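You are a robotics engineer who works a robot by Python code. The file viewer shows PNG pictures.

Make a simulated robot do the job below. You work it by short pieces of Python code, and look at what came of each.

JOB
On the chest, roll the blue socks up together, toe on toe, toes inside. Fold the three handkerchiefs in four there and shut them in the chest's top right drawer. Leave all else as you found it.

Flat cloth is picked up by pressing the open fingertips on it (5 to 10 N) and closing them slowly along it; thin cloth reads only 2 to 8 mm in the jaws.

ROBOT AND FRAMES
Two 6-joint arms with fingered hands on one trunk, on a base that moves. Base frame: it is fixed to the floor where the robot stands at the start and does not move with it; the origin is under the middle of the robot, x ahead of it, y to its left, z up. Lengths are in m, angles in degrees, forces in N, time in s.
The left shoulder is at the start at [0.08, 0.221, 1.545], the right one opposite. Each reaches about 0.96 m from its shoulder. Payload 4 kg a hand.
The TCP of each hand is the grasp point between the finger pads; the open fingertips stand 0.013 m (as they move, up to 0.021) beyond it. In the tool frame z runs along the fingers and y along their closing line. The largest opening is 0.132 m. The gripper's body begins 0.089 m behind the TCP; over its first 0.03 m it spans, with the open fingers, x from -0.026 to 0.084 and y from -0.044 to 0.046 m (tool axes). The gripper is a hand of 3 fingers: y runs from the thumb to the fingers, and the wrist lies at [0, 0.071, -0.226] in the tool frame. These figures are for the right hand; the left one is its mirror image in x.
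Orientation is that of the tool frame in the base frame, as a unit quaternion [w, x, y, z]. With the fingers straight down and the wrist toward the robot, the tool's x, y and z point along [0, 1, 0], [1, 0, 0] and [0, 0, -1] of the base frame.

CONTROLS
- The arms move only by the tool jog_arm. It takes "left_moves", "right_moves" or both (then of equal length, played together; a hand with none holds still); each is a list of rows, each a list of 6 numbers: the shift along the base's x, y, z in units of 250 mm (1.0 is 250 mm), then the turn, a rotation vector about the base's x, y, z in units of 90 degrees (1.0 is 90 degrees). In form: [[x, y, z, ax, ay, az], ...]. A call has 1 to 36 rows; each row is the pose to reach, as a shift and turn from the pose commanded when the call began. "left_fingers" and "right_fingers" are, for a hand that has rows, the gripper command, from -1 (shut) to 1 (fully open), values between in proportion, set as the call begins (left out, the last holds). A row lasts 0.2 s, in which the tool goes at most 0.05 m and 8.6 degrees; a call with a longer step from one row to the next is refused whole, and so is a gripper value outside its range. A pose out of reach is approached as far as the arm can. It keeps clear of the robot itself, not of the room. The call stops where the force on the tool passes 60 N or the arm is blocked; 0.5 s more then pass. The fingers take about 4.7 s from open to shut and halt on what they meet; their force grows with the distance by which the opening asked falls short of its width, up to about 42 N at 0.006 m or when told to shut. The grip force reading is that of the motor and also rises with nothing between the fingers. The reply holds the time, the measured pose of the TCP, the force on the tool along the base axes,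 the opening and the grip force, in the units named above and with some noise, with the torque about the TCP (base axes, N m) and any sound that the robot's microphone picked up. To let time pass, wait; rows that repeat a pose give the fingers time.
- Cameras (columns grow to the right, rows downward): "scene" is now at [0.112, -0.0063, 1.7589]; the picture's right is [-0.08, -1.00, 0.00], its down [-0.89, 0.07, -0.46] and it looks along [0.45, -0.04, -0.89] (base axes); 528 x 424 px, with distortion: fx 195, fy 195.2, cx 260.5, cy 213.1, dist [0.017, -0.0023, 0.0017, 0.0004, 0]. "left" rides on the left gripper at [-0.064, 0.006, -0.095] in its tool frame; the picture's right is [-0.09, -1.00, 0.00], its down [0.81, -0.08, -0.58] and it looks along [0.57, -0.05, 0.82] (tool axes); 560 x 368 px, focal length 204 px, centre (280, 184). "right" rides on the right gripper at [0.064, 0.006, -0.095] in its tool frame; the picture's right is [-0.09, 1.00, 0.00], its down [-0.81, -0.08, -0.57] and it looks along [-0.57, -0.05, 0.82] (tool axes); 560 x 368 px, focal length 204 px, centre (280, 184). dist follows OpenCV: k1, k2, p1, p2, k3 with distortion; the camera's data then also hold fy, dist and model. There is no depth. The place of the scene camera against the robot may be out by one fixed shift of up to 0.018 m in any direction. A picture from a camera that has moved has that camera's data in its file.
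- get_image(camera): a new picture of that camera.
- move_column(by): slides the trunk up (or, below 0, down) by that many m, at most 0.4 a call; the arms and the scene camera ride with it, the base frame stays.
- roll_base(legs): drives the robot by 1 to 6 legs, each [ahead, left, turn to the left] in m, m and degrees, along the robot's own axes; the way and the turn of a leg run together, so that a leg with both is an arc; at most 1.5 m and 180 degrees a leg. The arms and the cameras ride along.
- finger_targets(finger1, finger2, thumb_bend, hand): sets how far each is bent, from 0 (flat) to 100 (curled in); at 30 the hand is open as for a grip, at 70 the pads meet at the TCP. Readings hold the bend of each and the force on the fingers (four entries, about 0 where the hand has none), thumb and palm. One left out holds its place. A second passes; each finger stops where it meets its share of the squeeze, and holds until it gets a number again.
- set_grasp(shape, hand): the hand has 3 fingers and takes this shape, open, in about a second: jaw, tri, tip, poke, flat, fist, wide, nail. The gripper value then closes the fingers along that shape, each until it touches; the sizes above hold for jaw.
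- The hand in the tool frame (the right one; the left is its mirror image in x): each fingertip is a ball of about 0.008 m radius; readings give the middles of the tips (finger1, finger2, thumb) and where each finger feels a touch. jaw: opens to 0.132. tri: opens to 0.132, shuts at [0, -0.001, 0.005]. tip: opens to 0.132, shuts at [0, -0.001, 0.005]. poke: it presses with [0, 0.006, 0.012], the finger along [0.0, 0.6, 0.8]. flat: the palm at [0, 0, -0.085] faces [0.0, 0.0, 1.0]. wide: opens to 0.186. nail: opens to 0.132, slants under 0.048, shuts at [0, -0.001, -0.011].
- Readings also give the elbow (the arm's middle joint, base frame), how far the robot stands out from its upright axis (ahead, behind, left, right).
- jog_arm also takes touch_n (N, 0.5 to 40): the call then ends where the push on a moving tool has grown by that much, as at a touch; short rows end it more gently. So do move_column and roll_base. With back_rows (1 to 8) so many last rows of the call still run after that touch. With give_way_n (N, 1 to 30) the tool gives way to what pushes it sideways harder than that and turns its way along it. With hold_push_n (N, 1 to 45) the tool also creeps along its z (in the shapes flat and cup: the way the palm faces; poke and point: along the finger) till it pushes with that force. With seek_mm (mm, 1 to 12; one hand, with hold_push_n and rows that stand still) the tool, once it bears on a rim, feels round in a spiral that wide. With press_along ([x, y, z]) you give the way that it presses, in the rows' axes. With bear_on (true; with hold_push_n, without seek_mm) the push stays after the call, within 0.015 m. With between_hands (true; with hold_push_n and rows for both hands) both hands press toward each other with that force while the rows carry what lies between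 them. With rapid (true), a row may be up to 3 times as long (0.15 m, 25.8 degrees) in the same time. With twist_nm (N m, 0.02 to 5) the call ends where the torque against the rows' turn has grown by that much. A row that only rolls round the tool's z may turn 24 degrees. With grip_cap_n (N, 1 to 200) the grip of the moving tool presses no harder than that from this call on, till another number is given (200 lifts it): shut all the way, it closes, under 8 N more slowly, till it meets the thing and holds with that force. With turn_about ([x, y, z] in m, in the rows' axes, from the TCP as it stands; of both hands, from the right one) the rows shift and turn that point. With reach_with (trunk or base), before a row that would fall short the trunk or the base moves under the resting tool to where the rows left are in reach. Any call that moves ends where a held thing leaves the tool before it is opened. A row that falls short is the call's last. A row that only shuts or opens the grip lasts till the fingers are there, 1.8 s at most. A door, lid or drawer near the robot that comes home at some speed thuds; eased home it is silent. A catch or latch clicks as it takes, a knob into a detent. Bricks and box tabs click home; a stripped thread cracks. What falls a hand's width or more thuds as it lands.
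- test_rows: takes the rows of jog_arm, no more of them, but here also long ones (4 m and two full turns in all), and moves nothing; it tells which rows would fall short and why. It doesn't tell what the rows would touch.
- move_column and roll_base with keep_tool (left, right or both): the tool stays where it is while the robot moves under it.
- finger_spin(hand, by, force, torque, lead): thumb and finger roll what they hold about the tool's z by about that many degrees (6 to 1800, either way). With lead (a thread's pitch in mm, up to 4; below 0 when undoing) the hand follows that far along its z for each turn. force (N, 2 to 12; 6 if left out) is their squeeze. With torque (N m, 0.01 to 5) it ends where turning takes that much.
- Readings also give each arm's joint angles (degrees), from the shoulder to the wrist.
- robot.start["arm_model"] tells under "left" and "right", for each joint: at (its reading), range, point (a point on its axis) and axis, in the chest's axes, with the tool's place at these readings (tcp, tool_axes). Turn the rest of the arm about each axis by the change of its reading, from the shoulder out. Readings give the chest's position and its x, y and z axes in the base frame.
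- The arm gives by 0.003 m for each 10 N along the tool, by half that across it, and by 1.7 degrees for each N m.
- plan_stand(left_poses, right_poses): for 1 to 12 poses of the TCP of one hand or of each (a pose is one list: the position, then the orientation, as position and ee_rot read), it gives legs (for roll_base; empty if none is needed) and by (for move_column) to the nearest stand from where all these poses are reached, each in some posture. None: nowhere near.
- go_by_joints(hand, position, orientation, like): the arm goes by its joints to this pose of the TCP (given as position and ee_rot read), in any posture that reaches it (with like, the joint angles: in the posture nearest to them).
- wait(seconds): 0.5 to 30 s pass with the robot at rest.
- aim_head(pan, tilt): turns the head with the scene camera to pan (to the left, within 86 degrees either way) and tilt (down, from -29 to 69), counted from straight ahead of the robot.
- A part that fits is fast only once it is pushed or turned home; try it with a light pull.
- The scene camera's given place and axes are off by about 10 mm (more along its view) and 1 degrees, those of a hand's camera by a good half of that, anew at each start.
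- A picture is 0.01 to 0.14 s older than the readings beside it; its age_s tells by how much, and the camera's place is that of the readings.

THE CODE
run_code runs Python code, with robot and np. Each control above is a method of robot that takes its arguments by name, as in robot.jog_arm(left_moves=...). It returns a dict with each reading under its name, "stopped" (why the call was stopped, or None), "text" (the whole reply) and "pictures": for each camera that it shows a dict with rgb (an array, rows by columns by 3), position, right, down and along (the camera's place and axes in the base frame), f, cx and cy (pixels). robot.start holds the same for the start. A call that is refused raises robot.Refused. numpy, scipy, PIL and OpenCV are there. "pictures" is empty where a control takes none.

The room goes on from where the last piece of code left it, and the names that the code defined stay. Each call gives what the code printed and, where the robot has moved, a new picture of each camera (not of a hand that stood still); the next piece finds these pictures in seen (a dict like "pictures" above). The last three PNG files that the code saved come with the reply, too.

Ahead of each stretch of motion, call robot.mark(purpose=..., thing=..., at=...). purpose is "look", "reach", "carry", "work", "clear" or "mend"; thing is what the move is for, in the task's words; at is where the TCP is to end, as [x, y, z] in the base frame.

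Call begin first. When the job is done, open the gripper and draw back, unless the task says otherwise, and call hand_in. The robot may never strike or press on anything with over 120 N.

Request:
begin()

```text
The code runs in /workdir/runs/start0.
time: 0.0
left_position: [0.3922, 0.1384, 0.8295]
left_ee_rot: [0.001, 0.707, 0.707, 0.001]
left_wrist_force: [0.0, 0.0, 0.0]
left_torque: [0.0, 0.0, 0.0]
left_finger_gap: 0.1319
left_gripper_force: 0.1
left_shape: jaw
left_bend: [30.0, 30.0, 30.0]
left_finger forces: [0.0, 0.0, 0.1, 0.0, 0.0, 0.0]
left_fingertips: [[-0.0119, 0.0731, 0.0054], [0.0116, 0.0742, 0.0048], [-0.0006, -0.075, 0.0041]]
left_joint angles: [-12.2, 4.3, 0.0, 72.0, 8.6, -115.2, 13.1]
left_elbow: [0.144, 0.207, 1.174]
right_position: [0.4449, -0.2084, 0.8308]
right_ee_rot: [0.0, 0.707, 0.707, 0.0]
right_wrist_force: [0.0, 0.0, 0.0]
right_torque: [0.0, 0.0, 0.0]
right_finger_gap: 0.1319
right_gripper_force: 0.1
right_shape: jaw
right_bend: [30.0, 30.0, 30.0]
right_finger forces: [0.1, 0.1, 0.1, 0.0, 0.0, 0.0]
right_fingertips: [[0.012, 0.0741, 0.0056], [-0.0124, 0.0737, 0.0052], [0.0, -0.0742, 0.0037]]
right_joint angles: [-1.7, 11.9, 0.0, 62.6, 1.2, -114.3, 1.7]
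right_elbow: [0.194, -0.218, 1.186]
trunk travel left (down, up): [-0.798, 0.042]
robot x, y, heading: [0.0012, -0.0002, 0.1]
stands out: [0.57, 0.29, 0.31, 0.3]
chest position: [0.0032, -0.0002, 1.5448]
chest axes: [[1.0, 0.0, -0.0021], [0.0, 1.0, 0.0001], [0.0021, -0.0001, 1.0]]
head pan, tilt: [-4.5, 62.8]
at 0 s; pictures: scene, right, left
```

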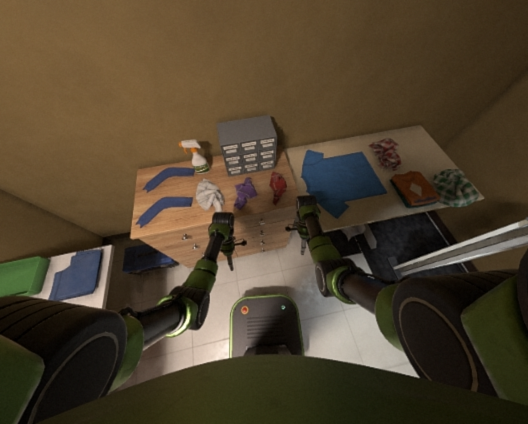

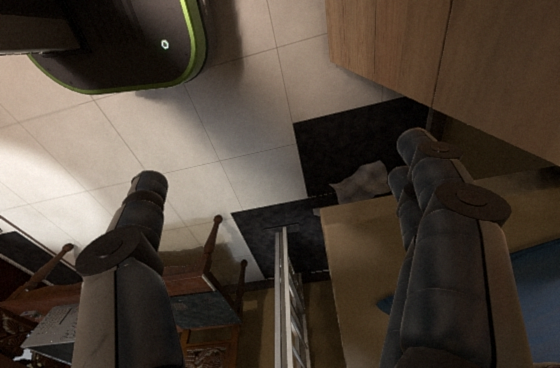

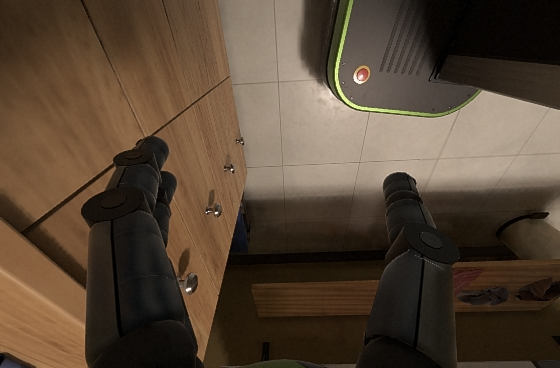

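```python
import numpy as np, cv2, os
from PIL import Image
print(robot.start.keys())
for k,v in robot.start.items():
    if k not in('pictures','text'): print(k,v)
p=robot.start['pictures']['scene']
print({k:(v if k!='rgb' else v.shape) for k,v in p.items()})
im=Image.fromarray(p['rgb']).crop((110,100,350,290)).resize((1200,950),Image.BICUBIC); im.save('z.png')
print(os.getcwd(), os.listdir('.'))
```

```text
dict_keys(['stopped', 'text', 'time', 'left_position', 'left_ee_rot', 'left_wrist_force', 'left_torque', 'left_finger_gap', 'left_gripper_force', 'left_shape', 'left_bend', 'left_finger forces', 'left_fingertips', 'left_joint angles', 'left_elbow', 'right_position', 'right_ee_rot', 'right_wrist_force', 'right_torque', 'right_finger_gap', 'right_gripper_force', 'right_shape', 'right_bend', 'right_finger forces', 'right_fingertips', 'right_joint angles', 'right_elbow', 'trunk travel left (down, up)', 'robot x, y, heading', 'stands out', 'chest position', 'chest axes', 'head pan, tilt', 'pictures', 'arm_model'])
stopped None
time 0.0
left_position [0.3922, 0.1384, 0.8295]
left_ee_rot [0.001, 0.707, 0.707, 0.001]
left_wrist_force [0.0, 0.0, 0.0]
left_torque [0.0, 0.0, 0.0]
left_finger_gap 0.1319
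left_gripper_force 0.1
left_shape jaw
left_bend [30.0, 30.0, 30.0]
left_finger forces [0.0, 0.0, 0.1, 0.0, 0.0, 0.0]
left_fingertips [[-0.0119, 0.0731, 0.0054], [0.0116, 0.0742, 0.0048], [-0.0006, -0.075, 0.0041]]
left_joint angles [-12.2, 4.3, 0.0, 72.0, 8.6, -115.2, 13.1]
left_elbow [0.144, 0.207, 1.174]
right_position [0.4449, -0.2084, 0.8308]
right_ee_rot [0.0, 0.707, 0.707, 0.0]
right_wrist_force [0.0, 0.0, 0.0]
right_torque [0.0, 0.0, 0.0]
right_finger_gap 0.1319
right_gripper_force 0.1
right_shape jaw
right_bend [30.0, 30.0, 30.0]
right_finger forces [0.1, 0.1, 0.1, 0.0, 0.0, 0.0]
right_fingertips [[0.012, 0.0741, 0.0056], [-0.0124, 0.0737, 0.0052], [0.0, -0.0742, 0.0037]]
right_joint angles [-1.7, 11.9, 0.0, 62.6, 1.2, -114.3, 1.7]
right_elbow [0.194, -0.218, 1.186]
trunk travel left (down, up) [-0.798, 0.042]
robot x, y, heading [0.0012, -0.0002, 0.1]
stands out [0.57, 0.29, 0.31, 0.3]
chest position [0.0032, -0.0002, 1.5448]
chest axes [[1.0, 0.0, -0.0021], [0.0, 1.0, 0.0001], [0.0021, -0.0001, 1.0]]
head pan, tilt [-4.5, 62.8]
arm_model {'left': {'at': [-12.2, 4.28, 0.0, 72.05, 8.62, -115.23, 13.15], 'range': [[-107.0, 107.0], [-66.0, 124.0], [0.0, 0.0], [2.0, 147.0], [-164.0, 164.0], [-115.0, 115.0], [-172.0, 172.0]], 'point': [[0.0765, 0.2211, 0.1039], [0.0768, 0.2211, 0.0003], [0.0852, 0.2193, -0.1119], [0.1419, 0.2071, -0.3707], [0.2372, 0.1865, -0.4332], [0.4582, 0.1388, -0.4877], [0.4135, 0.1387, -0.5416]], 'axis': [[-0.0021, 0.0001, 1.0], [-0.2113, -0.9774, -0.0003], [0.0, 0.0, 0.0], [-0.2113, -0.9774, -0.0003], [-0.9502, 0.2053, 0.2343], [-0.1745, -0.9738, 0.1455], [0.6385, 0.0005, 0.7696]], 'slides': [False, False, False, False, False, False, False], 'tcp': [0.3888, 0.1387, -0.7137], 'tool_axes': [[-0.0005, 1.0, -0.0003], [1.0, 0.0005, 0.0056], [0.0056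, -0.0003, -1.0]]}, 'right': {'at': [-1.66, 11.88, 0.0, 62.56, 1.16, -114.33, 1.72], 'range': [[-107.0, 107.0], [-66.0, 124.0], [0.0, 0.0], [2.0, 147.0], [-164.0, 164.0], [-115.0, 115.0], [-172.0, 172.0]], 'point': [[0.0765, -0.2206, 0.1039], [0.0768, -0.2206, 0.0003], [0.1002, -0.22, -0.1097], [0.1918, -0.2174, -0.3586], [0.2872, -0.2146, -0.4243], [0.5113, -0.2081, -0.4862], [0.4665, -0.2081, -0.54]], 'axis': [[0.0021, -0.0001, -1.0], [0.0289, -0.9996, 0.0002], [0.0, 0.0, 0.0], [0.0289, -0.9996, 0.0002], [0.9635, 0.0278, -0.2662], [0.0235, -0.9995, -0.0193], [-0.6399, -0.0002, -0.7685]], 'slides': [False, False, False, False, False, False, False], 'tcp': [0.4414, -0.2081, -0.7121], 'tool_axes': [[-0.0004, 1.0, 0.0001], [1.0, 0.0004, 0.0038], [0.0038, 0.0001, -1.0]]}}
{'position': array([ 0.112 , -0.0063,  1.7589]), 'right': array([-0.0777, -0.997 ,  0.    ]), 'down': array([-0.8876,  0.0692, -0.4554]), 'along': array([ 0.454 , -0.0354, -0.8903]), 'f': 195.0, 'cx': 260.5, 'cy': 213.1, 'fy': 195.2, 'dist': array([ 0.017 , -0.0023,  0.0017,  0.0004,  0.    ]), 'model': 'radial', 'age_s': 0.031, 'rgb': (424, 528, 3)}
/workdir/runs/start0 ['now.json', '.link', '.new', '.mark', '.shown', 'z.png', 'printed.txt', 'pics']
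at 0 s; pictures: z.png
```

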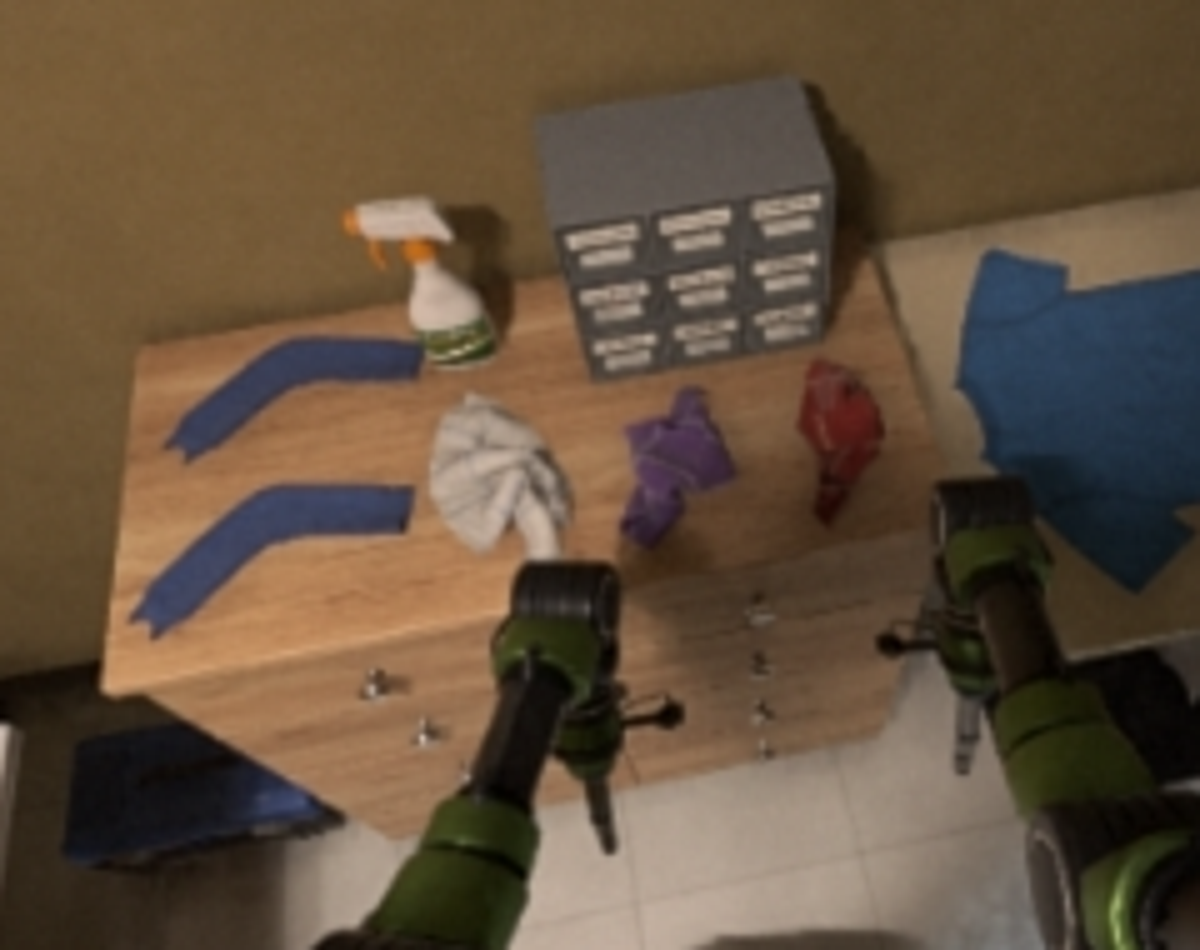

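```python
from scipy.spatial.transform import Rotation as Rot
def ray(p,u,v):
    if 'dist' in p and p.get('dist') is not None:
        K=np.array([[p['f'],0,p['cx']],[0,p.get('fy',p['f']),p['cy']],[0,0,1]])
        x,y=cv2.undistortPoints(np.array([[[u,v]]],float),K,np.array(p['dist'],float))[0,0]
    else:
        x,y=(u-p['cx'])/p['f'],(v-p['cy'])/p['f']
    d=np.array(p['along'])+x*np.array(p['right'])+y*np.array(p['down'])
    return np.array(p['position']),d/np.linalg.norm(d)
def onz(p,u,v,z):
    o,d=ray(p,u,v); return o+d*(z-o[2])/d[2]
def onx(p,u,v,x):
    o,d=ray(p,u,v); return o+d*(x-o[0])/d[0]
def proj(p,P):
    P=np.atleast_2d(np.array(P,float))-np.array(p['position'])
    c=np.stack([P@np.array(p['right']),P@np.array(p['down']),P@np.array(p['along'])],1)
    x,y=c[:,0]/c[:,2],c[:,1]/c[:,2]
    if p.get('dist') is not None:
        k1,k2,p1,p2,k3=p['dist']; r2=x*x+y*y; g=1+k1*r2+k2*r2*r2+k3*r2**3
        x,y=x*g+2*p1*x*y+p2*(r2+2*x*x),y*g+p1*(r2+2*y*y)+2*p2*x*y
    return np.stack([p['f']*x+p['cx'],p.get('fy',p['f'])*y+p['cy']],1)
def tri(obs):
    A=np.zeros((3,3));b=np.zeros(3)
    for p,u,v in obs:
        o,d=ray(p,u,v);M=np.eye(3)-np.outer(d,d);A+=M;b+=M@o
    X=np.linalg.solve(A,b)
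    return X,[np.linalg.norm(np.cross(X-ray(p,u,v)[0],ray(p,u,v)[1])) for p,u,v in obs]
np.set_printoptions(precision=4,suppress=True,linewidth=150)
S0=robot.start['pictures']
p=S0['scene']
z2=lambda a,b:(110+(a+.5)/5-.5,100+(b+.5)/5-.5)
for n,(a,b) in dict(bl=(392,838),br=(885,735)).items(): print(n,onz(p,*z2(a,b),0))
for z in (0.75,0.8,0.85,0.9,0.95):
    print(z,[onz(p,*z2(a,b),z)[:2] for a,b in [(104,690),(140,347),(878,250),(940,470),(500,613)]])
L=S0['left']
for a,b in [((375,685),(188,284)),((427,735),(213,210)),((468,775),(229,168))]:
    print(tri([(p,*z2(*a)),(L,*b)]))
Image.fromarray(L['rgb']).resize((1120,736),Image.BICUBIC).save('l.png')
Image.fromarray(S0['right']['rgb']).resize((1120,736),Image.BICUBIC).save('r.png')
```

```text
bl [0.5243 0.6047 0.    ]
br [ 0.6417 -0.2911  0.    ]
0.75 [array([0.5335, 0.6692]), array([1.0121, 0.7288]), array([ 1.1081, -0.2564]), array([ 0.7425, -0.2832]), array([0.5913, 0.2458])]
0.8 [array([0.5126, 0.6357]), array([0.9675, 0.6924]), array([ 1.0587, -0.244 ]), array([ 0.7112, -0.2695]), array([0.5676, 0.2333])]
0.85 [array([0.4918, 0.6022]), array([0.9229, 0.6559]), array([ 1.0094, -0.2316]), array([ 0.68  , -0.2558]), array([0.5438, 0.2209])]
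0.9 [array([0.4709, 0.5687]), array([0.8783, 0.6195]), array([ 0.96  , -0.2192]), array([ 0.6487, -0.242 ]), array([0.5201, 0.2084])]
0.95 [array([0.45  , 0.5353]), array([0.8337, 0.5831]), array([ 0.9106, -0.2068]), array([ 0.6175, -0.2283]), array([0.4963, 0.1959])]
(array([0.5045, 0.3706, 0.7698]), [np.float64(0.002901951722403786), np.float64(0.0029019517224039247)])
(array([0.4991, 0.3565, 0.6284]), [np.float64(0.0035537905019626045), np.float64(0.003553790501962765)])
(array([0.4942, 0.3475, 0.48  ]), [np.float64(0.007751881335198634), np.float64(0.007751881335198609)])
at 0 s; pictures: l.png, r.png
```

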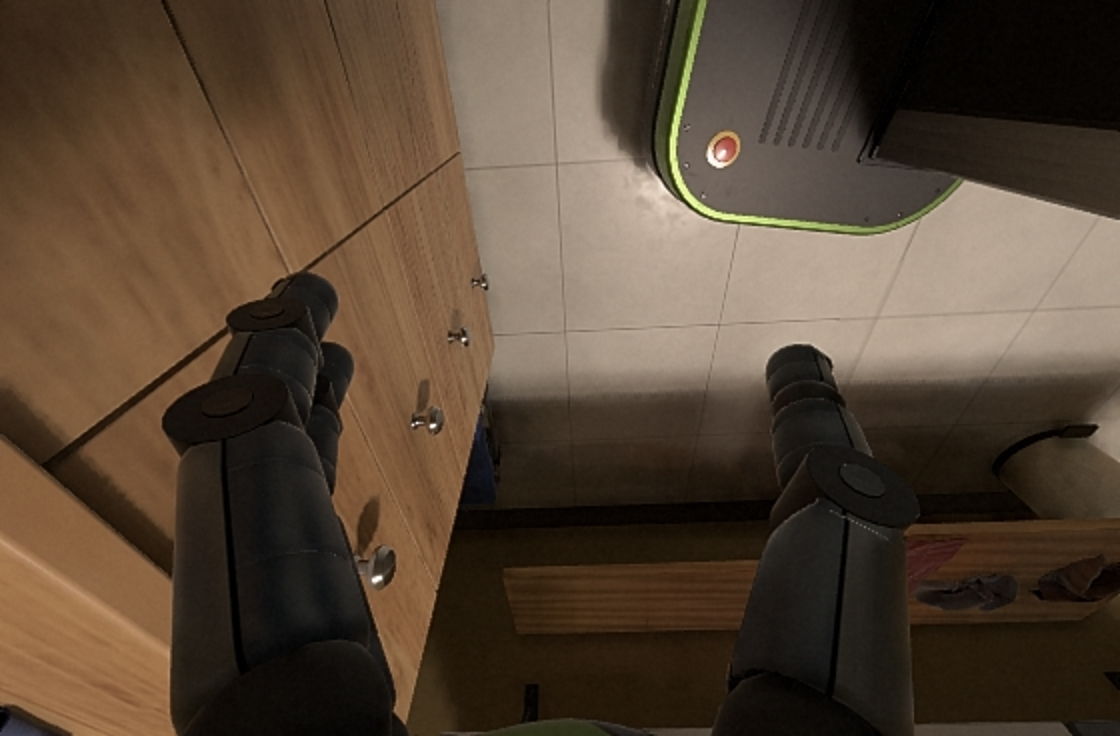

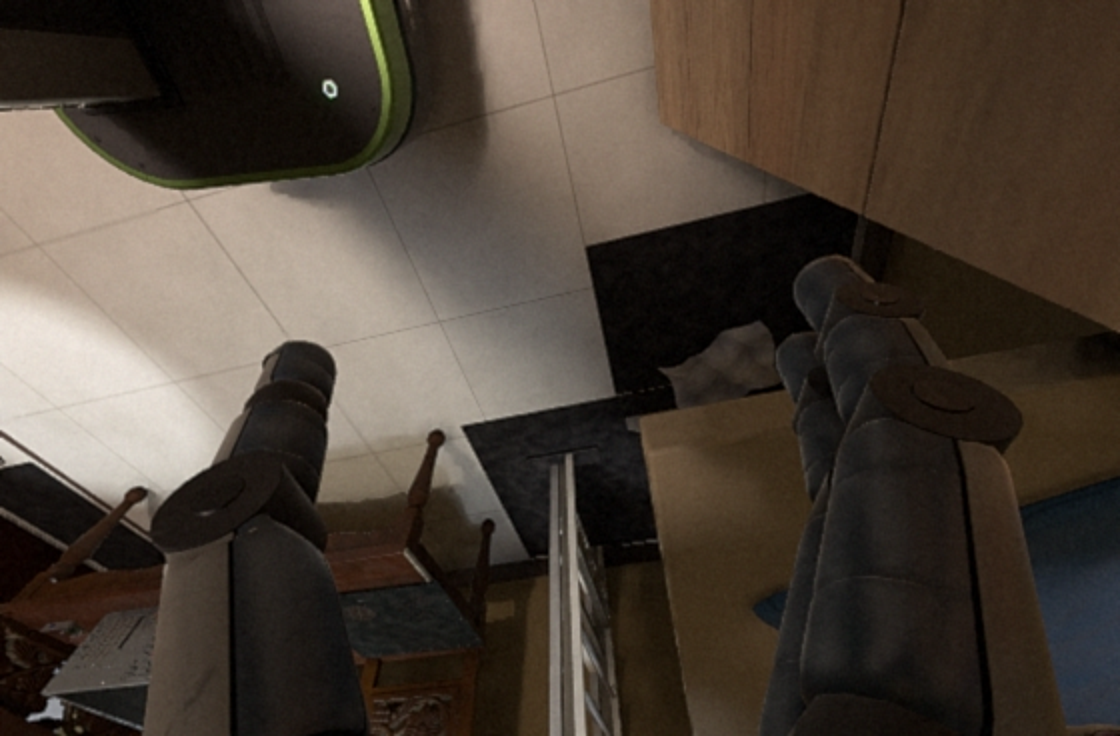

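```python
import time
def pic(cam,n=1):
    ps=[]
    for i in range(n):
        r=robot.get_image(camera=cam)
        ps.append(r['pictures'][cam])
    p=dict(ps[-1]); p['rgb']=np.mean([q['rgb'].astype(float) for q in ps],0).round().astype(np.uint8)
    return p
def top(p,z,x0,x1,y0,y1,res=0.001,name='top.png',grid=0.05,gain=1.0,pts=None,F=None):
    xs=np.arange(x1,x0,-res); ys=np.arange(y1,y0,-res)
    X,Y=np.meshgrid(xs,ys,indexing='ij')
    P=np.stack([X.ravel(),Y.ravel(),np.full(X.size,z)],1)
    if F is not None: P=F(P)
    uv=proj(p,P).astype(np.float32)
    dep=(P-np.array(p['position']))@np.array(p['along']); uv[dep<0.01]=-10
    im=cv2.remap(p['rgb'],uv[:,0].reshape(X.shape),uv[:,1].reshape(X.shape),cv2.INTER_CUBIC)
    im=np.clip(255*(im/255.)**(1/gain),0,255).astype(np.uint8).copy()
    raw=im.copy()
    if grid:
        ov=im.copy()
        for x in np.arange(np.ceil(x0/grid)*grid,x1,grid):
            r=int(round((x1-x)/res)); cv2.line(ov,(0,r),(im.shape[1],r),(255,255,255),1)
            cv2.putText(im,'%.2f'%x,(2,r-2),0,0.42,(255,255,0),1);cv2.putText(ov,'%.2f'%x,(2,r-2),0,0.42,(255,255,0),1)
        for y in np.arange(np.ceil(y0/grid)*grid,y1,grid):
            c=int(round((y1-y)/res)); cv2.line(ov,(c,0),(c,im.shape[0]),(255,255,255),1)
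            cv2.putText(im,'%.2f'%y,(c+2,12),0,0.42,(255,255,0),1);cv2.putText(ov,'%.2f'%y,(c+2,12),0,0.42,(255,255,0),1)
        im=cv2.addWeighted(im,0.75,ov,0.25,0)
    if pts is not None:
        for q in pts: cv2.circle(im,(int((y1-q[1])/res),int((x1-q[0])/res)),4,(0,255,0),1)
    if name: Image.fromarray(im).save(name)
    return raw
ps=pic('scene',6)
top(ps,0.86,0.4,1.1,-0.35,0.75,gain=1.3);
print(robot.get_image(camera='scene')['text'])
```

```text
taken
at 0 s; pictures: top.png
```

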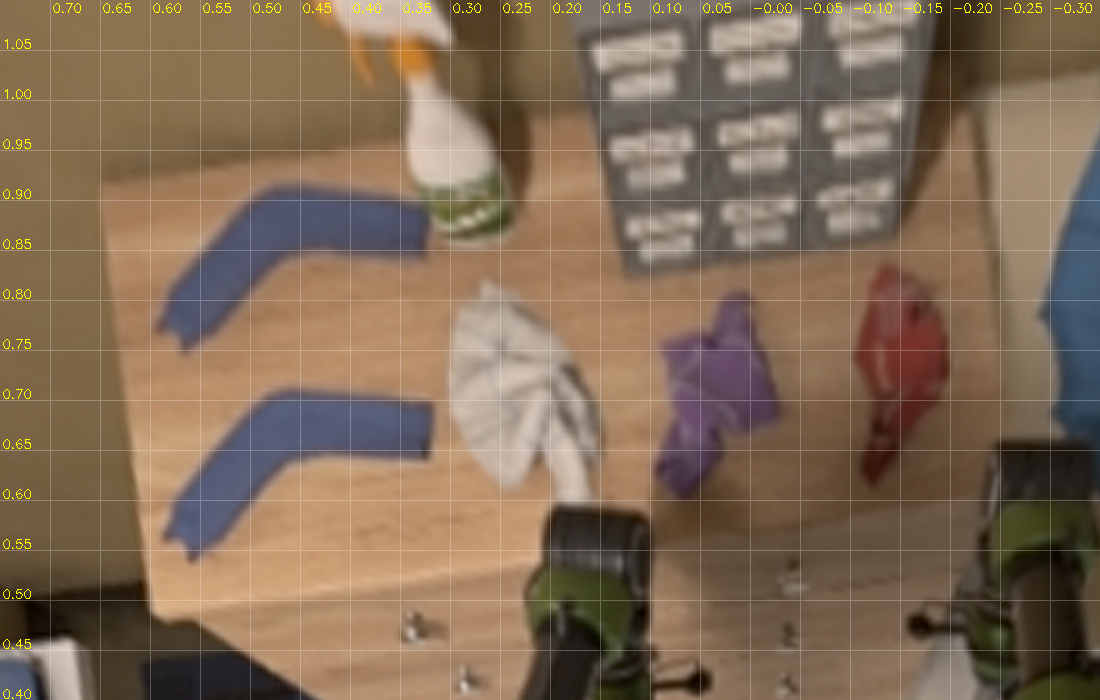

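```python
from scipy.optimize import least_squares
AM=robot.start['arm_model']
IDX=[0,1,3,4,5,6]
def fk(h,q,pts=False):
    m=AM[h]; R=np.eye(3); t=np.zeros(3); P=[]
    for i in range(7):
        p=np.array(m['point'][i]); P.append(R@p+t)
        if i==2: continue
        Ri=Rot.from_rotvec(np.array(m['axis'][i])/np.linalg.norm(m['axis'][i])*np.radians(q[i]-m['at'][i])).as_matrix()
        t=R@(p-Ri@p)+t; R=R@Ri
    T=R@np.array(m['tcp'])+t; A=R@np.array(m['tool_axes']).T
    return (T,A,P) if pts else (T,A)
def Rz(a): return Rot.from_euler('z',a,degrees=True).as_matrix()
def Rv(ax,a): ax=np.array(ax,float); return Rot.from_rotvec(ax/np.linalg.norm(ax)*np.radians(a)).as_matrix()
R0=np.array([[0,1,0],[1,0,0],[0,0,-1.]]).T
def down(yaw,tilt=0,tdir=0):
    # tool y points to azimuth yaw; the hand's body leans by tilt toward azimuth tdir
    ax=[-np.sin(np.radians(tdir)),np.cos(np.radians(tdir)),0]
    return Rv(ax,tilt)@Rz(yaw)@R0
def ik(h,P,R,q0,stand):
    # stand: x,y,heading,chest z
    Rc=Rz(stand[2]); Pc=Rc.T@(np.array(P)-np.array([stand[0],stand[1],stand[3]])); Ac=Rc.T@R
    rg=np.array(AM[h]['range'])[IDX]
    def f(x):
        q=np.zeros(7);q[IDX]=x;T,A=fk(h,q)
        return np.r_[T-Pc,0.2*Rot.from_matrix(A@Ac.T).as_rotvec()]
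    x0=np.clip(np.array(q0,float)[IDX],rg[:,0]+.01,rg[:,1]-.01)
    s=least_squares(f,x0,bounds=(rg[:,0],rg[:,1]),x_scale=50,max_nfev=60)
    q=np.zeros(7);q[IDX]=s.x
    return q,np.linalg.norm(s.fun)
def links(h,q,stand):
    T,A,P=fk(h,q,True); return np.array([Rz(stand[2])@p+np.array([stand[0],stand[1],stand[3]]) for p in P])
stand=(0.16,0.40,6.7,1.40)
for h,P in(('left',(0.78,0.565,0.87)),('right',(0.875,0.36,0.87)),('left',(0.575,0.56,0.87)),('right',(0.67,0.355,0.87))):
  for sgn in (1,-1):
    q=np.array(AM[h]['at'])
    for yaw in range(0,sgn*271,sgn*45):
        q,e=ik(h,P,down(yaw),q,stand)
        print(h,P,yaw,q.round(0),round(e,3))
```

```text
left (0.78, 0.565, 0.87) 0 [ -12.   56.    0.   18.    4. -115.    6.] 0.005
left (0.78, 0.565, 0.87) 45 [ -8.  63.   0.   2.  28. -98.  42.] 0.018
left (0.78, 0.565, 0.87) 90 [ -5.  62.   0.   2.  42. -81.  76.] 0.048
left (0.78, 0.565, 0.87) 135 [ -7.  62.   0.   2.  37. -57. 118.] 0.082
left (0.78, 0.565, 0.87) 180 [-10.  62.   0.   2.  10. -44. 172.] 0.1
left (0.78, 0.565, 0.87) 225 [ -1.  57.   0.   2.  32. -34. 172.] 0.182
left (0.78, 0.565, 0.87) 270 [-20.  62.   0.   2. 141.  87. 114.] 0.039
left (0.78, 0.565, 0.87) 0 [ -12.   56.    0.   18.    4. -115.    6.] 0.005
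left (0.78, 0.565, 0.87) -45 [ -17.   48.    0.   34.  -24. -115.  -39.] 0.007
left (0.78, 0.565, 0.87) -90 [ -20.   34.    0.   60.  -40. -101.  -82.] 0.0
left (0.78, 0.565, 0.87) -135 [ -19.   24.    0.   76.  -34.  -78. -122.] 0.0
left (0.78, 0.565, 0.87) -180 [ -14.   19.    0.   83.   -5.  -63. -172.] 0.0
left (0.78, 0.565, 0.87) -225 [ -23.   15.    0.   83.  -18.  -52. -172.] 0.143
left (0.78, 0.565, 0.87) -270 [  -6.   31.    0.   65. -140.   95.  -87.] 0.0
right (0.875, 0.36, 0.87) 0 [  -7.   60.    0.   12.    9. -105.   14.] 0.03
right (0.875, 0.36, 0.87) 45 [ -12.   60.    0.   12.  -17. -103.  -26.] 0.027
right (0.875, 0.36, 0.87) 90 [-15.  59.   0.  12. -37. -88. -62.] 0.003
right (0.875, 0.36, 0.87) 135 [-15.  63.   0.   2. -44. -62. -93.] 0.029
right (0.875, 0.36, 0.87) 180 [ -11.   63.    0.    2.  -20.  -39. -150.] 0.054
right (0.875, 0.36, 0.87) 225 [ -16.   61.    0.    2.  -21.  -32. -172.] 0.11
right (0.875, 0.36, 0.87) 270 [  -2.   63.    0.    2. -137.   69.  -98.] 0.018
right (0.875, 0.36, 0.87) 0 [  -7.   60.    0.   12.    9. -105.   14.] 0.03
right (0.875, 0.36, 0.87) -45 [ -4.  60.   0.  12.  32. -94.  51.] 0.012
right (0.875, 0.36, 0.87) -90 [ -2.  63.   0.   2.  43. -69.  82.] 0.018
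right (0.875, 0.36, 0.87) -135 [ -5.  63.   0.   2.  33. -45. 128.] 0.048
right (0.875, 0.36, 0.87) -180 [ -5.  62.   0.   2.  14. -35. 172.] 0.079
right (0.875, 0.36, 0.87) -225 [  2.  55.   0.   2.  43. -18. 172.] 0.181
right (0.875, 0.36, 0.87) -270 [-15.  59.   0.  12. 143.  88. 118.] 0.003
left (0.575, 0.56, 0.87) 0 [ -17.   -7.    0.  109.    8. -115.   15.] 0.102
left (0.575, 0.56, 0.87) 45 [ -11.   -2.    0.  107.   35. -115.   66.] 0.051
left (0.575, 0.56, 0.87) 90 [  -6.   -2.    0.  110.   42. -104.  102.] 0.0
left (0.575, 0.56, 0.87) 135 [-10.  -9.   0. 117.  26. -78. 140.] 0.0
left (0.575, 0.56, 0.87) 180 [ -9. -13.   0. 120.  10. -65. 172.] 0.049
left (0.575, 0.56, 0.87) 225 [ 10. -27.   0. 120.  31. -41. 172.] 0.167
left (0.575, 0.56, 0.87) 270 [-27.   1.   0. 106. 138. 115.  94.] 0.007
left (0.575, 0.56, 0.87) 0 [ -17.   -7.    0.  109.    8. -115.   15.] 0.102
left (0.575, 0.56, 0.87) -45 [ -20.   -5.    0.  108.  -24. -115.  -45.] 0.082
left (0.575, 0.56, 0.87) -90 [ -27.    1.    0.  106.  -42. -115.  -86.] 0.007
left (0.575, 0.56, 0.87) -135 [ -27.   -6.    0.  114.  -36.  -89. -120.] 0.0
left (0.575, 0.56, 0.87) -180 [ -20.  -11.    0.  119.   -9.  -69. -167.] 0.0
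left (0.575, 0.56, 0.87) -225 [ -35.  -19.    0.  120.  -19.  -55. -172.] 0.115
left (0.575, 0.56, 0.87) -270 [ -51.  -36.    0.  117.  -46.  -23. -172.] 0.217
right (0.67, 0.355, 0.87) 0 [ -14.    7.    0.   93.   17. -115.   30.] 0.091
right (0.67, 0.355, 0.87) 45 [ -17.    7.    0.   93.  -17. -115.  -31.] 0.09
right (0.67, 0.355, 0.87) 90 [ -23.   12.    0.   92.  -39. -115.  -76.] 0.02
right (0.67, 0.355, 0.87) 135 [ -24.    6.    0.  101.  -39.  -94. -111.] 0.0
right (0.67, 0.355, 0.87) 180 [ -19.   -0.    0.  108.  -17.  -72. -154.] 0.0
right (0.67, 0.355, 0.87) 225 [ -25.   -4.    0.  110.  -13.  -62. -172.] 0.09
right (0.67, 0.355, 0.87) 270 [ -39.  -20.    0.  108.  -40.  -27. -172.] 0.211
right (0.67, 0.355, 0.87) 0 [ -14.    7.    0.   93.   17. -115.   30.] 0.091
right (0.67, 0.355, 0.87) -45 [  -8.   12.    0.   92.   39. -115.   76.] 0.021
right (0.67, 0.355, 0.87) -90 [ -6.   6.   0. 100.  39. -95. 111.] 0.0
right (0.67, 0.355, 0.87) -135 [-11.   0.   0. 108.  18. -72. 153.] 0.0
right (0.67, 0.355, 0.87) -180 [ -6.  -4.   0. 110.  13. -62. 172.] 0.087
right (0.67, 0.355, 0.87) -225 [  8. -20.   0. 108.  39. -28. 172.] 0.209
right (0.67, 0.355, 0.87) -270 [-23.  12.   0.  92. 141. 115. 104.] 0.02
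at 0 s; pictures: none, as the robot has not moved
```

```python
def ikm(h,P,R,stand,flip=False):
    best=None
    for q0 in ([0,10,0,80,0,-90,0],[0,10,0,80,35,-90,100],[0,10,0,80,-35,-90,-100],[0,10,0,80,10,-70,160],[0,10,0,80,-10,-70,-160]):
        q,e=ik(h,P,R,q0,stand)
        if best is None or e<best[1]: best=(q,e)
        if e<1e-4: break
    return best
for sx,sy,cz in((0.13,0.40,1.50),(0.13,0.40,1.42),(0.15,0.45,1.45),(0.15,0.45,1.40)):
    stand=(sx,sy,6.7,cz);print(stand,'dist',0.557-(sx*.993+sy*.117))
    for h,P,yaw in(('left',(0.78,0.565,0.87),139),('right',(0.875,0.38,0.87),90),('left',(0.575,0.56,0.87),139),('right',(0.67,0.375,0.87),90),('left',(0.7,0.56,1.0),139),('right',(0.77,0.375,1.0),90)):
        q,e=ikm(h,P,down(yaw),stand);print('  ',h,P,yaw,q.round(0),round(e,3),links(h,q,stand)[3])
```

```text
(0.13, 0.4, 6.7, 1.5) dist 0.38111000000000006
   left (0.78, 0.565, 0.87) 139 [ -9.  29.   0.  51.  31. -52. 127.] 0.0 [0.3964 0.6218 1.1914]
   right (0.875, 0.38, 0.87) 90 [-15.  52.   0.  12. -37. -73. -54.] 0.057 [0.53   0.3071 1.3015]
   left (0.575, 0.56, 0.87) 139 [-10.  -6.   0.  98.  27. -61. 136.] 0.0 [0.1794 0.6287 1.1234]
   right (0.67, 0.375, 0.87) 90 [ -24.   21.    0.   64.  -35. -105.  -63.] 0.0 [0.3789 0.2754 1.1639]
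   left (0.7, 0.56, 1.0) 139 [ -9.  15.   0.  95.  24. -77. 143.] 0.0 [0.312  0.6223 1.1471]
   right (0.77, 0.375, 1.0) 90 [ -19.   36.    0.   61.  -39. -112.  -75.] 0.0 [0.4593 0.2978 1.2197]
(0.13, 0.4, 6.7, 1.42) dist 0.38111000000000006
   left (0.78, 0.565, 0.87) 139 [ -8.  27.   0.  68.  27. -65. 136.] 0.0 [0.3828 0.6222 1.1024]
   right (0.875, 0.38, 0.87) 90 [-15.  58.   0.  12. -37. -82. -59.] 0.03 [0.5471 0.3161 1.2565]
   left (0.575, 0.56, 0.87) 139 [-10.  -6.   0. 111.  24. -73. 142.] 0.0 [0.1823 0.6285 1.0434]
   right (0.67, 0.375, 0.87) 90 [-24.  19.   0.  79. 142. 115. 108.] 0.004 [0.3715 0.2708 1.0797]
   left (0.7, 0.56, 1.0) 139 [ -9.  19.   0. 103.  23. -89. 148.] 0.0 [0.3365 0.6212 1.0773]
   right (0.77, 0.375, 1.0) 90 [-19.  36.   0.  72. 138. 115.  95.] 0.026 [0.4604 0.2975 1.1405]
(0.15, 0.45, 6.7, 1.45) dist 0.35540000000000005
   left (0.78, 0.565, 0.87) 139 [-14.  24.   0.  68.  25. -59. 140.] 0.0 [0.3865 0.6549 1.1233]
   right (0.875, 0.38, 0.87) 90 [-12.  55.   0.  12. -38. -81. -60.] 0.018 [0.5652 0.3448 1.2688]
   left (0.575, 0.56, 0.87) 139 [-19.  -8.   0. 108.  20. -65. 149.] 0.0 [0.1867 0.6818 1.0736]
   right (0.67, 0.375, 0.87) 90 [ -20.   13.    0.   84.  -38. -112.  -74.] 0.0 [0.3614 0.2934 1.0936]
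   left (0.7, 0.56, 1.0) 139 [-16.  15.   0. 103.  20. -83. 152.] 0.0 [0.3314 0.6575 1.0975]
   right (0.77, 0.375, 1.0) 90 [-15.  29.   0.  80. 137. 115.  93.] 0.016 [0.4522 0.3187 1.1408]
(0.15, 0.45, 6.7, 1.4) dist 0.35540000000000005
   left (0.78, 0.565, 0.87) 139 [-14.  24.   0.  76.  23. -67. 144.] 0.0 [0.3861 0.6549 1.0731]
   right (0.875, 0.38, 0.87) 90 [-12.  59.   0.  12. -38. -87. -64.] 0.003 [0.5759 0.3493 1.2416]
   left (0.575, 0.56, 0.87) 139 [-19.  -7.   0. 115.  19. -73. 152.] 0.0 [0.1934 0.6803 1.0234]
   right (0.67, 0.375, 0.87) 90 [-19.  12.   0.  92. 140. 115. 100.] 0.012 [0.3575 0.2908 1.0421]
   left (0.7, 0.56, 1.0) 139 [-16.  18.   0. 108.  20. -90. 155.] 0.0 [0.3513 0.6543 1.0557]
   right (0.77, 0.375, 1.0) 90 [-15.  29.   0.  87. 135. 115.  87.] 0.037 [0.4523 0.3193 1.0911]
at 0 s; pictures: none, as the robot has not moved
```

```python
from scipy.spatial.transform import Slerp, RotationSpline
from scipy.interpolate import PchipInterpolator
for z in (0.6,0.74,0.8): print(z,onz(ps,112,245,z),onz(ps,105,305,z))
print('bench',[onx(S0['left'],252,284,x) for x in (0.4,0.45,0.5)])
print('white', [onz(S0['left'],500,363,z) for z in (0.7,0.74,0.78)])
print('base front',[onz(ps,265,294,z) for z in (0.15,0.25,0.3)], [onz(S0['left'],327,60,z) for z in (0.15,0.25,0.3)])
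ST={'r':robot.start}
def upd(r):
    ST['r']=r; return r
def pose(h,r=None):
    r=r or ST['r']; q=r[h+'_ee_rot']
    return np.array(r[h+'_position'],float),Rot.from_quat([q[1],q[2],q[3],q[0]]).as_matrix()
def stand_now():
    r=ST['r']; c=r['chest position']; return (c[0],c[1],r['robot x, y, heading'][2],c[2])
def show(r=None,hs=('left','right')):
    r=r or ST['r']
    print('t',r['time'],'stopped',r['stopped'],'stand',r['robot x, y, heading'],r['chest position'][2])
    for h in hs:
        P,R=pose(h,r)
        print(' ',h,P,'yaw %.0f'%np.degrees(np.arctan2(R[1,1],R[0,1])),'z',R[:,2].round(2),'F',r[h+'_wrist_force'],'gap',r[h+'_finger_gap'],'gf',r[h+'_gripper_force'],'ff',r[h+'_finger forces'],'q',r[h+'_joint angles'])
    for l in r['text'].split('\n'):
        if any(w in l.lower() for w in('sound','short','heard','note','thud','click','touch')): print('  *',l)
def sample(keys,vmax=0.04,wmax=7.5,n=None,smooth=True):
    # keys: dict hand -> list of (P,R), the first being the start
    K=len(next(iter(keys.values())))
    d=np.zeros(K-1)
    for h,ks in keys.items():
        for i in range(K-1):
            d[i]=max(d[i],np.linalg.norm(np.array(ks[i+1][0])-ks[i][0])/vmax,np.degrees(Rot.from_matrix(ks[i+1][1]@ks[i][1].T).magnitude())/wmax,1e-3)
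    t=np.r_[0,np.cumsum(d)]
    N=n or max(1,int(np.ceil(t[-1]*1.12)))
    while True:
        s=np.arange(1,N+1)/N
        s=0.75*s+0.25*(0.5-0.5*np.cos(np.pi*s))
        out={};ok=True
        for h,ks in keys.items():
            Ps=np.array([k[0] for k in ks],float)
            P=PchipInterpolator(t,Ps)(s*t[-1]) if (smooth and K>2) else np.stack([np.interp(s*t[-1],t,Ps[:,j]) for j in range(3)],1)
            R=Slerp(t,Rot.from_matrix([k[1] for k in ks]))(np.clip(s*t[-1],0,t[-1])).as_matrix()
            out[h]=list(zip(P,R))
            pp=[ks[0]]+out[h]
            for a,b in zip(pp[:-1],pp[1:]):
                if np.linalg.norm(b[0]-a[0])>0.049 or np.degrees(Rot.from_matrix(b[1]@a[1].T).magnitude())>8.5: ok=False
        if ok: return out
        N+=1
def torows(start,seq):
    rows=[];prev=np.zeros(3)
    for P,R in seq:
        rv=Rot.from_matrix(R@start[1].T).as_rotvec(); a=np.linalg.norm(rv)
        if a>1e-6:
            alt=rv/a*(a-2*np.pi)
            if np.linalg.norm(alt-prev)<np.linalg.norm(rv-prev): rv=alt
        prev=rv
        rows.append([float(x) for x in np.r_[(P-start[0])/0.25,np.degrees(rv)/90]])
    return rows
CMD={}
def cur(h):
    P,R=pose(h)
    if h in CMD and np.linalg.norm(CMD[h][0]-P)<0.006 and np.degrees(Rot.from_matrix(CMD[h][1]@R.T).magnitude())<2: return CMD[h]
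    return P,R
def gv(gap): return float(np.clip(gap/0.132*2-1,-1,1))
def check(seq,stand=None,verbose=False):
    stand=stand or stand_now(); res={}
    for h,sq in seq.items():
        q=np.array(ST['r'][h+'_joint angles']);es=[];qs=[]
        for P,R in sq:
            q0=q.copy();q0[3]=max(q0[3],30)
            q,e=ik(h,P,R,q0,stand);es.append(e);qs.append(q)
            if verbose: print(h,P,q.round(0),round(e,3))
        qs=np.array(qs)
        print(h,'rows',len(sq),'max err %.4f at %d'%(max(es),np.argmax(es)),'end err %.4f'%es[-1],'min',qs.min(0).round(0),'max',qs.max(0).round(0),'elbow',links(h,q,stand)[3])
def move(left=None,right=None,gl=None,gr=None,vmax=0.04,wmax=7.5,n=None,hold=0,dry=False,smooth=True,quiet=False,**kw):
    keys={}
    for h,ks in(('left',left),('right',right)):
        if ks is None: continue
        c=cur(h); L=[c]
        for k in ks:
            if isinstance(k,tuple) and len(k)==2: L.append((np.array(k[0],float),k[1] if k[1] is not None else L[-1][1]))
            else: L.append((np.array(k,float),L[-1][1]))
        keys[h]=L
    seq=sample(keys,vmax,wmax,n,smooth)
    for h in seq: seq[h]+= [seq[h][-1]]*hold
    args={h+'_moves':torows(keys[h][0],seq[h]) for h in seq}
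    if dry:
        check(seq,verbose=dry=='v')
        if len(next(iter(seq.values())))<=36: print(robot.test_rows(**args)['text'])
        return seq
    if gl is not None: args['left_fingers']=gv(gl)
    if gr is not None: args['right_fingers']=gv(gr)
    r=upd(robot.jog_arm(**args,**kw))
    for h in seq:
        if r['stopped'] or 'hold_push_n' in kw or 'give_way_n' in kw: CMD.pop(h,None)
        else: CMD[h]=seq[h][-1]
    if not quiet: show(r,list(seq))
    return r
Lk=[((0.39,0.15,0.88),down(55,12,180)),((0.42,0.17,0.98),down(105,5,180)),((0.45,0.18,1.03),down(132))]
Rk=[((0.44,-0.18,0.88),down(40,18,180)),((0.47,-0.13,0.98),down(80,18,180)),((0.52,-0.08,1.03),down(103,12,180))]
move(Lk,Rk,dry='v');
```

```text
0.6 [0.5568 0.8696 0.6   ] [0.2215 0.8161 0.6   ]
0.74 [0.503  0.7638 0.74  ] [0.2083 0.7167 0.74  ]
0.8 [0.48   0.7184 0.8   ] [0.2026 0.6741 0.8   ]
bench [array([0.4   , 0.1312, 0.8947]), array([0.45  , 1.1941, 0.3155]), array([ 0.5   ,  2.257 , -0.2636])]
white [array([-0.4488,  0.9165,  0.7   ]), array([-0.2983,  0.7669,  0.74  ]), array([-0.1477,  0.6173,  0.78  ])]
base front [array([ 0.2406, -0.0506,  0.15  ]), array([ 0.2326, -0.0479,  0.25  ]), array([ 0.2286, -0.0465,  0.3   ])] [array([0.2425, 0.113 , 0.15  ]), array([0.2625, 0.1082, 0.25  ]), array([0.2725, 0.1058, 0.3   ])]
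left [0.3917 0.139  0.8315] [ -11.    3.    0.   73.   11. -114.   17.] 0.0
left [0.3912 0.1397 0.8343] [ -10.    2.    0.   76.   14. -113.   21.] 0.0
left [0.3908 0.1407 0.8381] [  -9.    0.    0.   78.   17. -112.   25.] 0.0
left [0.3905 0.1418 0.8429] [  -8.   -1.    0.   81.   20. -110.   30.] 0.0
left [0.3903 0.1431 0.8486] [  -7.   -3.    0.   84.   23. -108.   35.] 0.0
left [0.3901 0.1446 0.8553] [  -5.   -5.    0.   87.   26. -106.   40.] 0.0
left [0.39   0.1463 0.8629] [  -4.   -7.    0.   91.   28. -104.   45.] 0.0
left [0.39   0.1481 0.8711] [  -3.   -9.    0.   94.   31. -101.   50.] 0.0
left [0.39 0.15 0.88] [ -3. -11.   0.  97.  33. -97.  55.] 0.0
left [0.391  0.1522 0.8905] [ -2. -12.   0. 100.  35. -96.  61.] 0.0
left [0.3937 0.1549 0.9036] [ -1. -12.   0. 102.  37. -95.  68.] 0.0
left [0.3977 0.1579 0.9185] [  0. -13.   0. 104.  38. -93.  75.] 0.0
left [0.4027 0.161  0.9342] [  1. -13.   0. 107.  39. -92.  82.] 0.0
left [0.4082 0.164  0.9499] [  2. -13.   0. 109.  40. -91.  89.] 0.0
left [0.4138 0.167  0.9647] [  3. -12.   0. 111.  40. -90.  96.] 0.0
left [0.4192 0.1696 0.9782] [  3. -12.   0. 113.  39. -88. 102.] 0.0
left [0.4247 0.172  0.9901] [  3. -11.   0. 115.  38. -87. 109.] 0.0
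left [0.4308 0.1742 1.0012] [  3. -11.   0. 116.  36. -85. 116.] 0.0
left [0.4373 0.1763 1.0116] [  3. -10.   0. 117.  34. -85. 122.] 0.0
left [0.4438 0.1782 1.0212] [  2.  -8.   0. 118.  32. -84. 128.] 0.0
left [0.45 0.18 1.03] [  2.  -7.   0. 118.  30. -84. 134.] 0.0
left rows 21 max err 0.0000 at 17 end err 0.0000 min [ -11.  -13.    0.   73.   11. -114.   17.] max [  3.   3.   0. 118.  40. -84. 134.] elbow [0.0701 0.2206 1.1683]
right [ 0.4437 -0.207   0.8326] [  -3.   11.    0.   65.   -1. -114.   -1.] 0.0
right [ 0.4427 -0.2052  0.8353] [  -4.    9.    0.   67.   -3. -113.   -3.] 0.0
right [ 0.4418 -0.2029  0.8389] [  -5.    7.    0.   71.   -6. -113.   -6.] 0.0
right [ 0.4411 -0.2002  0.8436] [  -6.    5.    0.   74.   -8. -112.   -9.] 0.0
right [ 0.4406 -0.197   0.8492] [  -8.    4.    0.   77.  -11. -111.  -12.] 0.0
right [ 0.4403 -0.1933  0.8558] [  -9.    2.    0.   81.  -13. -110.  -15.] 0.0
right [ 0.4401 -0.1892  0.8632] [ -11.   -0.    0.   84.  -16. -109.  -18.] 0.0
right [ 0.44   -0.1848  0.8713] [ -13.   -2.    0.   87.  -18. -108.  -21.] 0.0
right [ 0.44 -0.18  0.88] [ -14.   -4.    0.   91.  -21. -106.  -24.] 0.0
right [ 0.4408 -0.1748  0.8904] [ -16.   -4.    0.   92.  -24. -106.  -28.] 0.0
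right [ 0.4432 -0.1689  0.9035] [ -18.   -4.    0.   95.  -27. -107.  -33.] 0.0
right [ 0.4469 -0.1624  0.9183] [ -19.   -4.    0.   97.  -30. -108.  -38.] 0.0
right [ 0.4516 -0.1553  0.9341] [ -21.   -4.    0.   99.  -33. -108.  -43.] 0.0
right [ 0.4571 -0.1477  0.9498] [ -23.   -4.    0.  100.  -36. -108.  -48.] 0.0
right [ 0.463  -0.1396  0.9647] [ -24.   -3.    0.  102.  -38. -108.  -53.] 0.0
right [ 0.4691 -0.1313  0.9782] [ -26.   -2.    0.  103.  -41. -108.  -58.] 0.0
right [ 0.4764 -0.1222  0.9901] [ -26.   -1.    0.  103.  -42. -108.  -63.] 0.0
right [ 0.4862 -0.1119  1.0012] [ -27.    1.    0.  103.  -44. -107.  -69.] 0.0
right [ 0.4973 -0.1012  1.0116] [ -28.    4.    0.  102.  -45. -107.  -74.] 0.0
right [ 0.5088 -0.0904  1.0212] [ -28.    6.    0.  100.  -45. -106.  -79.] 0.0
right [ 0.52 -0.08  1.03] [ -29.    9.    0.   99.  -46. -105.  -83.] 0.0
right rows 21 max err 0.0000 at 19 end err 0.0000 min [ -29.   -4.    0.   65.  -46. -114.  -83.] max [  -3.   11.    0.  103.   -1. -105.   -1.] elbow [ 0.1627 -0.1754  1.1801]
every row is in reach
left fingertips at the last pose, as now bent (base frame): [[0.409, 0.243, 1.026], [0.391, 0.227, 1.026], [0.499, 0.124, 1.027]]
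right fingertips at the last pose, as now bent (base frame): [[0.492, -0.01, 1.02], [0.515, -0.005, 1.025], [0.536, -0.153, 1.03]]
at 0 s; pictures: scene
```

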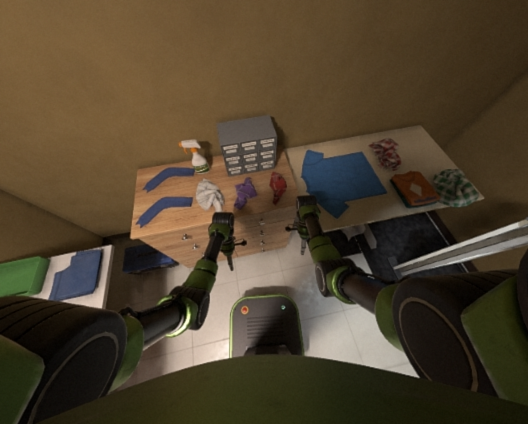

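```python
robot.mark(purpose='reach',thing='far blue sock',at=[0.78,0.565,0.87])
move(Lk,Rk,gl=0.05,gr=0.05)
print(ST['r']['left_fingertips'],ST['r']['right_fingertips'],ST['r']['left_bend'])
PA={c:pic(c,3) for c in('scene','left','right')}
r=upd(robot.roll_base(legs=[[0.17,0.35,6.7]]));CMD.clear();show()
print(r['text'])
```

```text
t 5.7 stopped None stand [0.0012, -0.0002, 0.1] 1.5449
  left [0.449  0.1805 1.0302] yaw 132 z [ 0. -0. -1.] F [0.2, -0.2, -0.5] gap 0.0498 gf 0.1 ff [0.1, 0.0, 0.0, 0.0, 0.0, 0.0] q [2.2, -7.7, 0.0, 118.9, 29.8, -83.7, 133.9]
  right [ 0.5194 -0.0799  1.0302] yaw 103 z [ 0.21 -0.   -0.98] F [-0.2, 0.2, 0.3] gap 0.0496 gf 0.0 ff [0.0, 0.0, 0.0, 0.1, 0.1, 0.1] q [-29.2, 8.3, 0.0, 99.5, -45.9, -105.0, -83.2]
[[-0.0126, 0.0323, 0.0043], [0.0123, 0.0315, 0.0056], [-0.0003, -0.0338, 0.004]] [[0.012, 0.033, 0.0055], [-0.0122, 0.0323, 0.0053], [-0.0004, -0.034, 0.0044]] [55.0, 55.0, 55.0]
t 8.7 stopped None stand [0.1514, 0.3629, 6.2] 1.5449
  left [0.577  0.5946 1.0298] yaw 138 z [ 0. -0. -1.] F [0.4, -0.4, -0.1] gap 0.0498 gf 0.1 ff [0.0, 0.1, 0.0, 0.0, 0.0, 0.1] q [2.2, -7.7, 0.0, 118.9, 29.8, -83.8, 133.9]
  right [0.6755 0.3434 1.0304] yaw 109 z [ 0.21  0.02 -0.98] F [0.2, 0.4, 0.5] gap 0.0496 gf 0.0 ff [0.0, 0.0, 0.1, 0.1, 0.1, 0.0] q [-29.2, 8.4, 0.0, 99.6, -45.9, -105.1, -83.3]
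time: 8.7
left_position: [0.577, 0.5946, 1.0298]
left_ee_rot: [0.0, -0.409, 0.912, -0.001]
left_wrist_force: [0.4, -0.4, -0.1]
left_torque: [0.07, 0.06, 0.0]
left_finger_gap: 0.0498
left_gripper_force: 0.1
left_shape: jaw
left_bend: [55.0, 55.0, 55.0]
left_finger forces: [0.0, 0.1, 0.0, 0.0, 0.0, 0.1]
left_fingertips: [[-0.0126, 0.0323, 0.0043], [0.0123, 0.0315, 0.0056], [-0.0003, -0.0338, 0.004]]
left_joint angles: [2.2, -7.7, 0.0, 118.9, 29.8, -83.8, 133.9]
left_elbow: [0.193, 0.591, 1.168]
right_position: [0.6755, 0.3434, 1.0304]
right_ee_rot: [0.104, -0.167, 0.98, -0.006]
right_wrist_force: [0.2, 0.4, 0.5]
right_torque: [-0.06, 0.04, -0.01]
right_finger_gap: 0.0496
right_gripper_force: 0.0
right_shape: jaw
right_bend: [55.0, 55.0, 55.0]
right_finger forces: [0.0, 0.0, 0.1, 0.1, 0.1, 0.0]
right_fingertips: [[0.012, 0.033, 0.0055], [-0.0122, 0.0323, 0.0053], [-0.0004, -0.034, 0.0044]]
right_joint angles: [-29.2, 8.4, 0.0, 99.6, -45.9, -105.1, -83.3]
right_elbow: [0.329, 0.208, 1.18]
trunk travel left (down, up): [-0.798, 0.042]
robot x, y, heading: [0.1514, 0.3629, 6.2]
stands out: [0.54, 0.29, 0.3, 0.32]
chest position: [0.1532, 0.3672, 1.5449]
chest axes: [[0.994, 0.1097, -0.0023], [-0.1097, 0.994, -0.0013], [0.0021, 0.0016, 1.0]]
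head pan, tilt: [-4.5, 62.8]
at 9 s; pictures: scene, right, left
```

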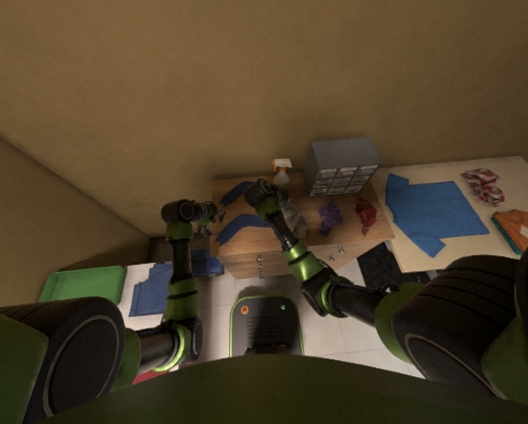

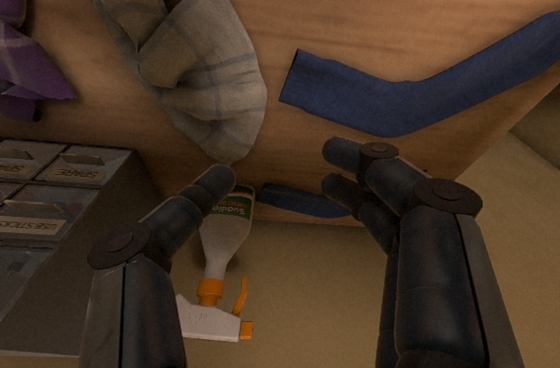

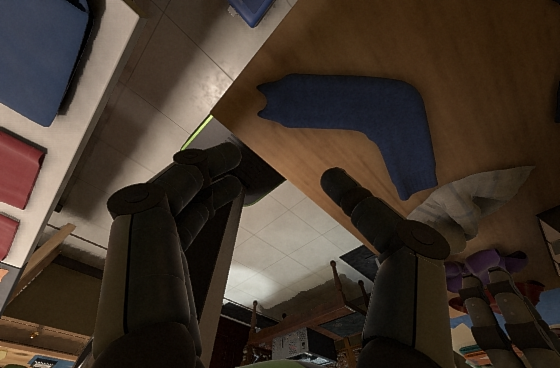

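```python
def big(p,name,box=None,s=2,gain=1.5):
    im=p['rgb']
    im=np.clip(255*(im/255.)**(1/gain),0,255).astype(np.uint8)
    I=Image.fromarray(im)
    box=box or (0,0,I.width,I.height)
    I=I.crop(box); I=I.resize((int(I.width*s),int(I.height*s)),Image.BICUBIC)
    a=np.array(I); st=20 if s>=4 else 50
    for u in range((box[0]//st+1)*st,box[2],st):
        c=int((u-box[0]+.5)*s); cv2.line(a,(c,0),(c,8),(255,255,0),1); cv2.putText(a,str(u),(c+2,18),0,0.4,(255,255,0),1)
    for v in range((box[1]//st+1)*st,box[3],st):
        c=int((v-box[1]+.5)*s); cv2.line(a,(0,c),(8,c),(255,255,0),1); cv2.putText(a,str(v),(10,c+4),0,0.4,(255,255,0),1)
    Image.fromarray(a).save(name)
P1={c:pic(c,4) for c in('scene','left','right')}
big(P1['left'],'l.png',(200,40,560,260),3.5,1.8)
big(P1['right'],'r.png',(0,0,560,368),2.2,1.8)
big(P1['scene'],'s.png',(190,130,410,290),5,1.3)
```

```text
at 9 s; pictures: l.png, r.png, s.png
```

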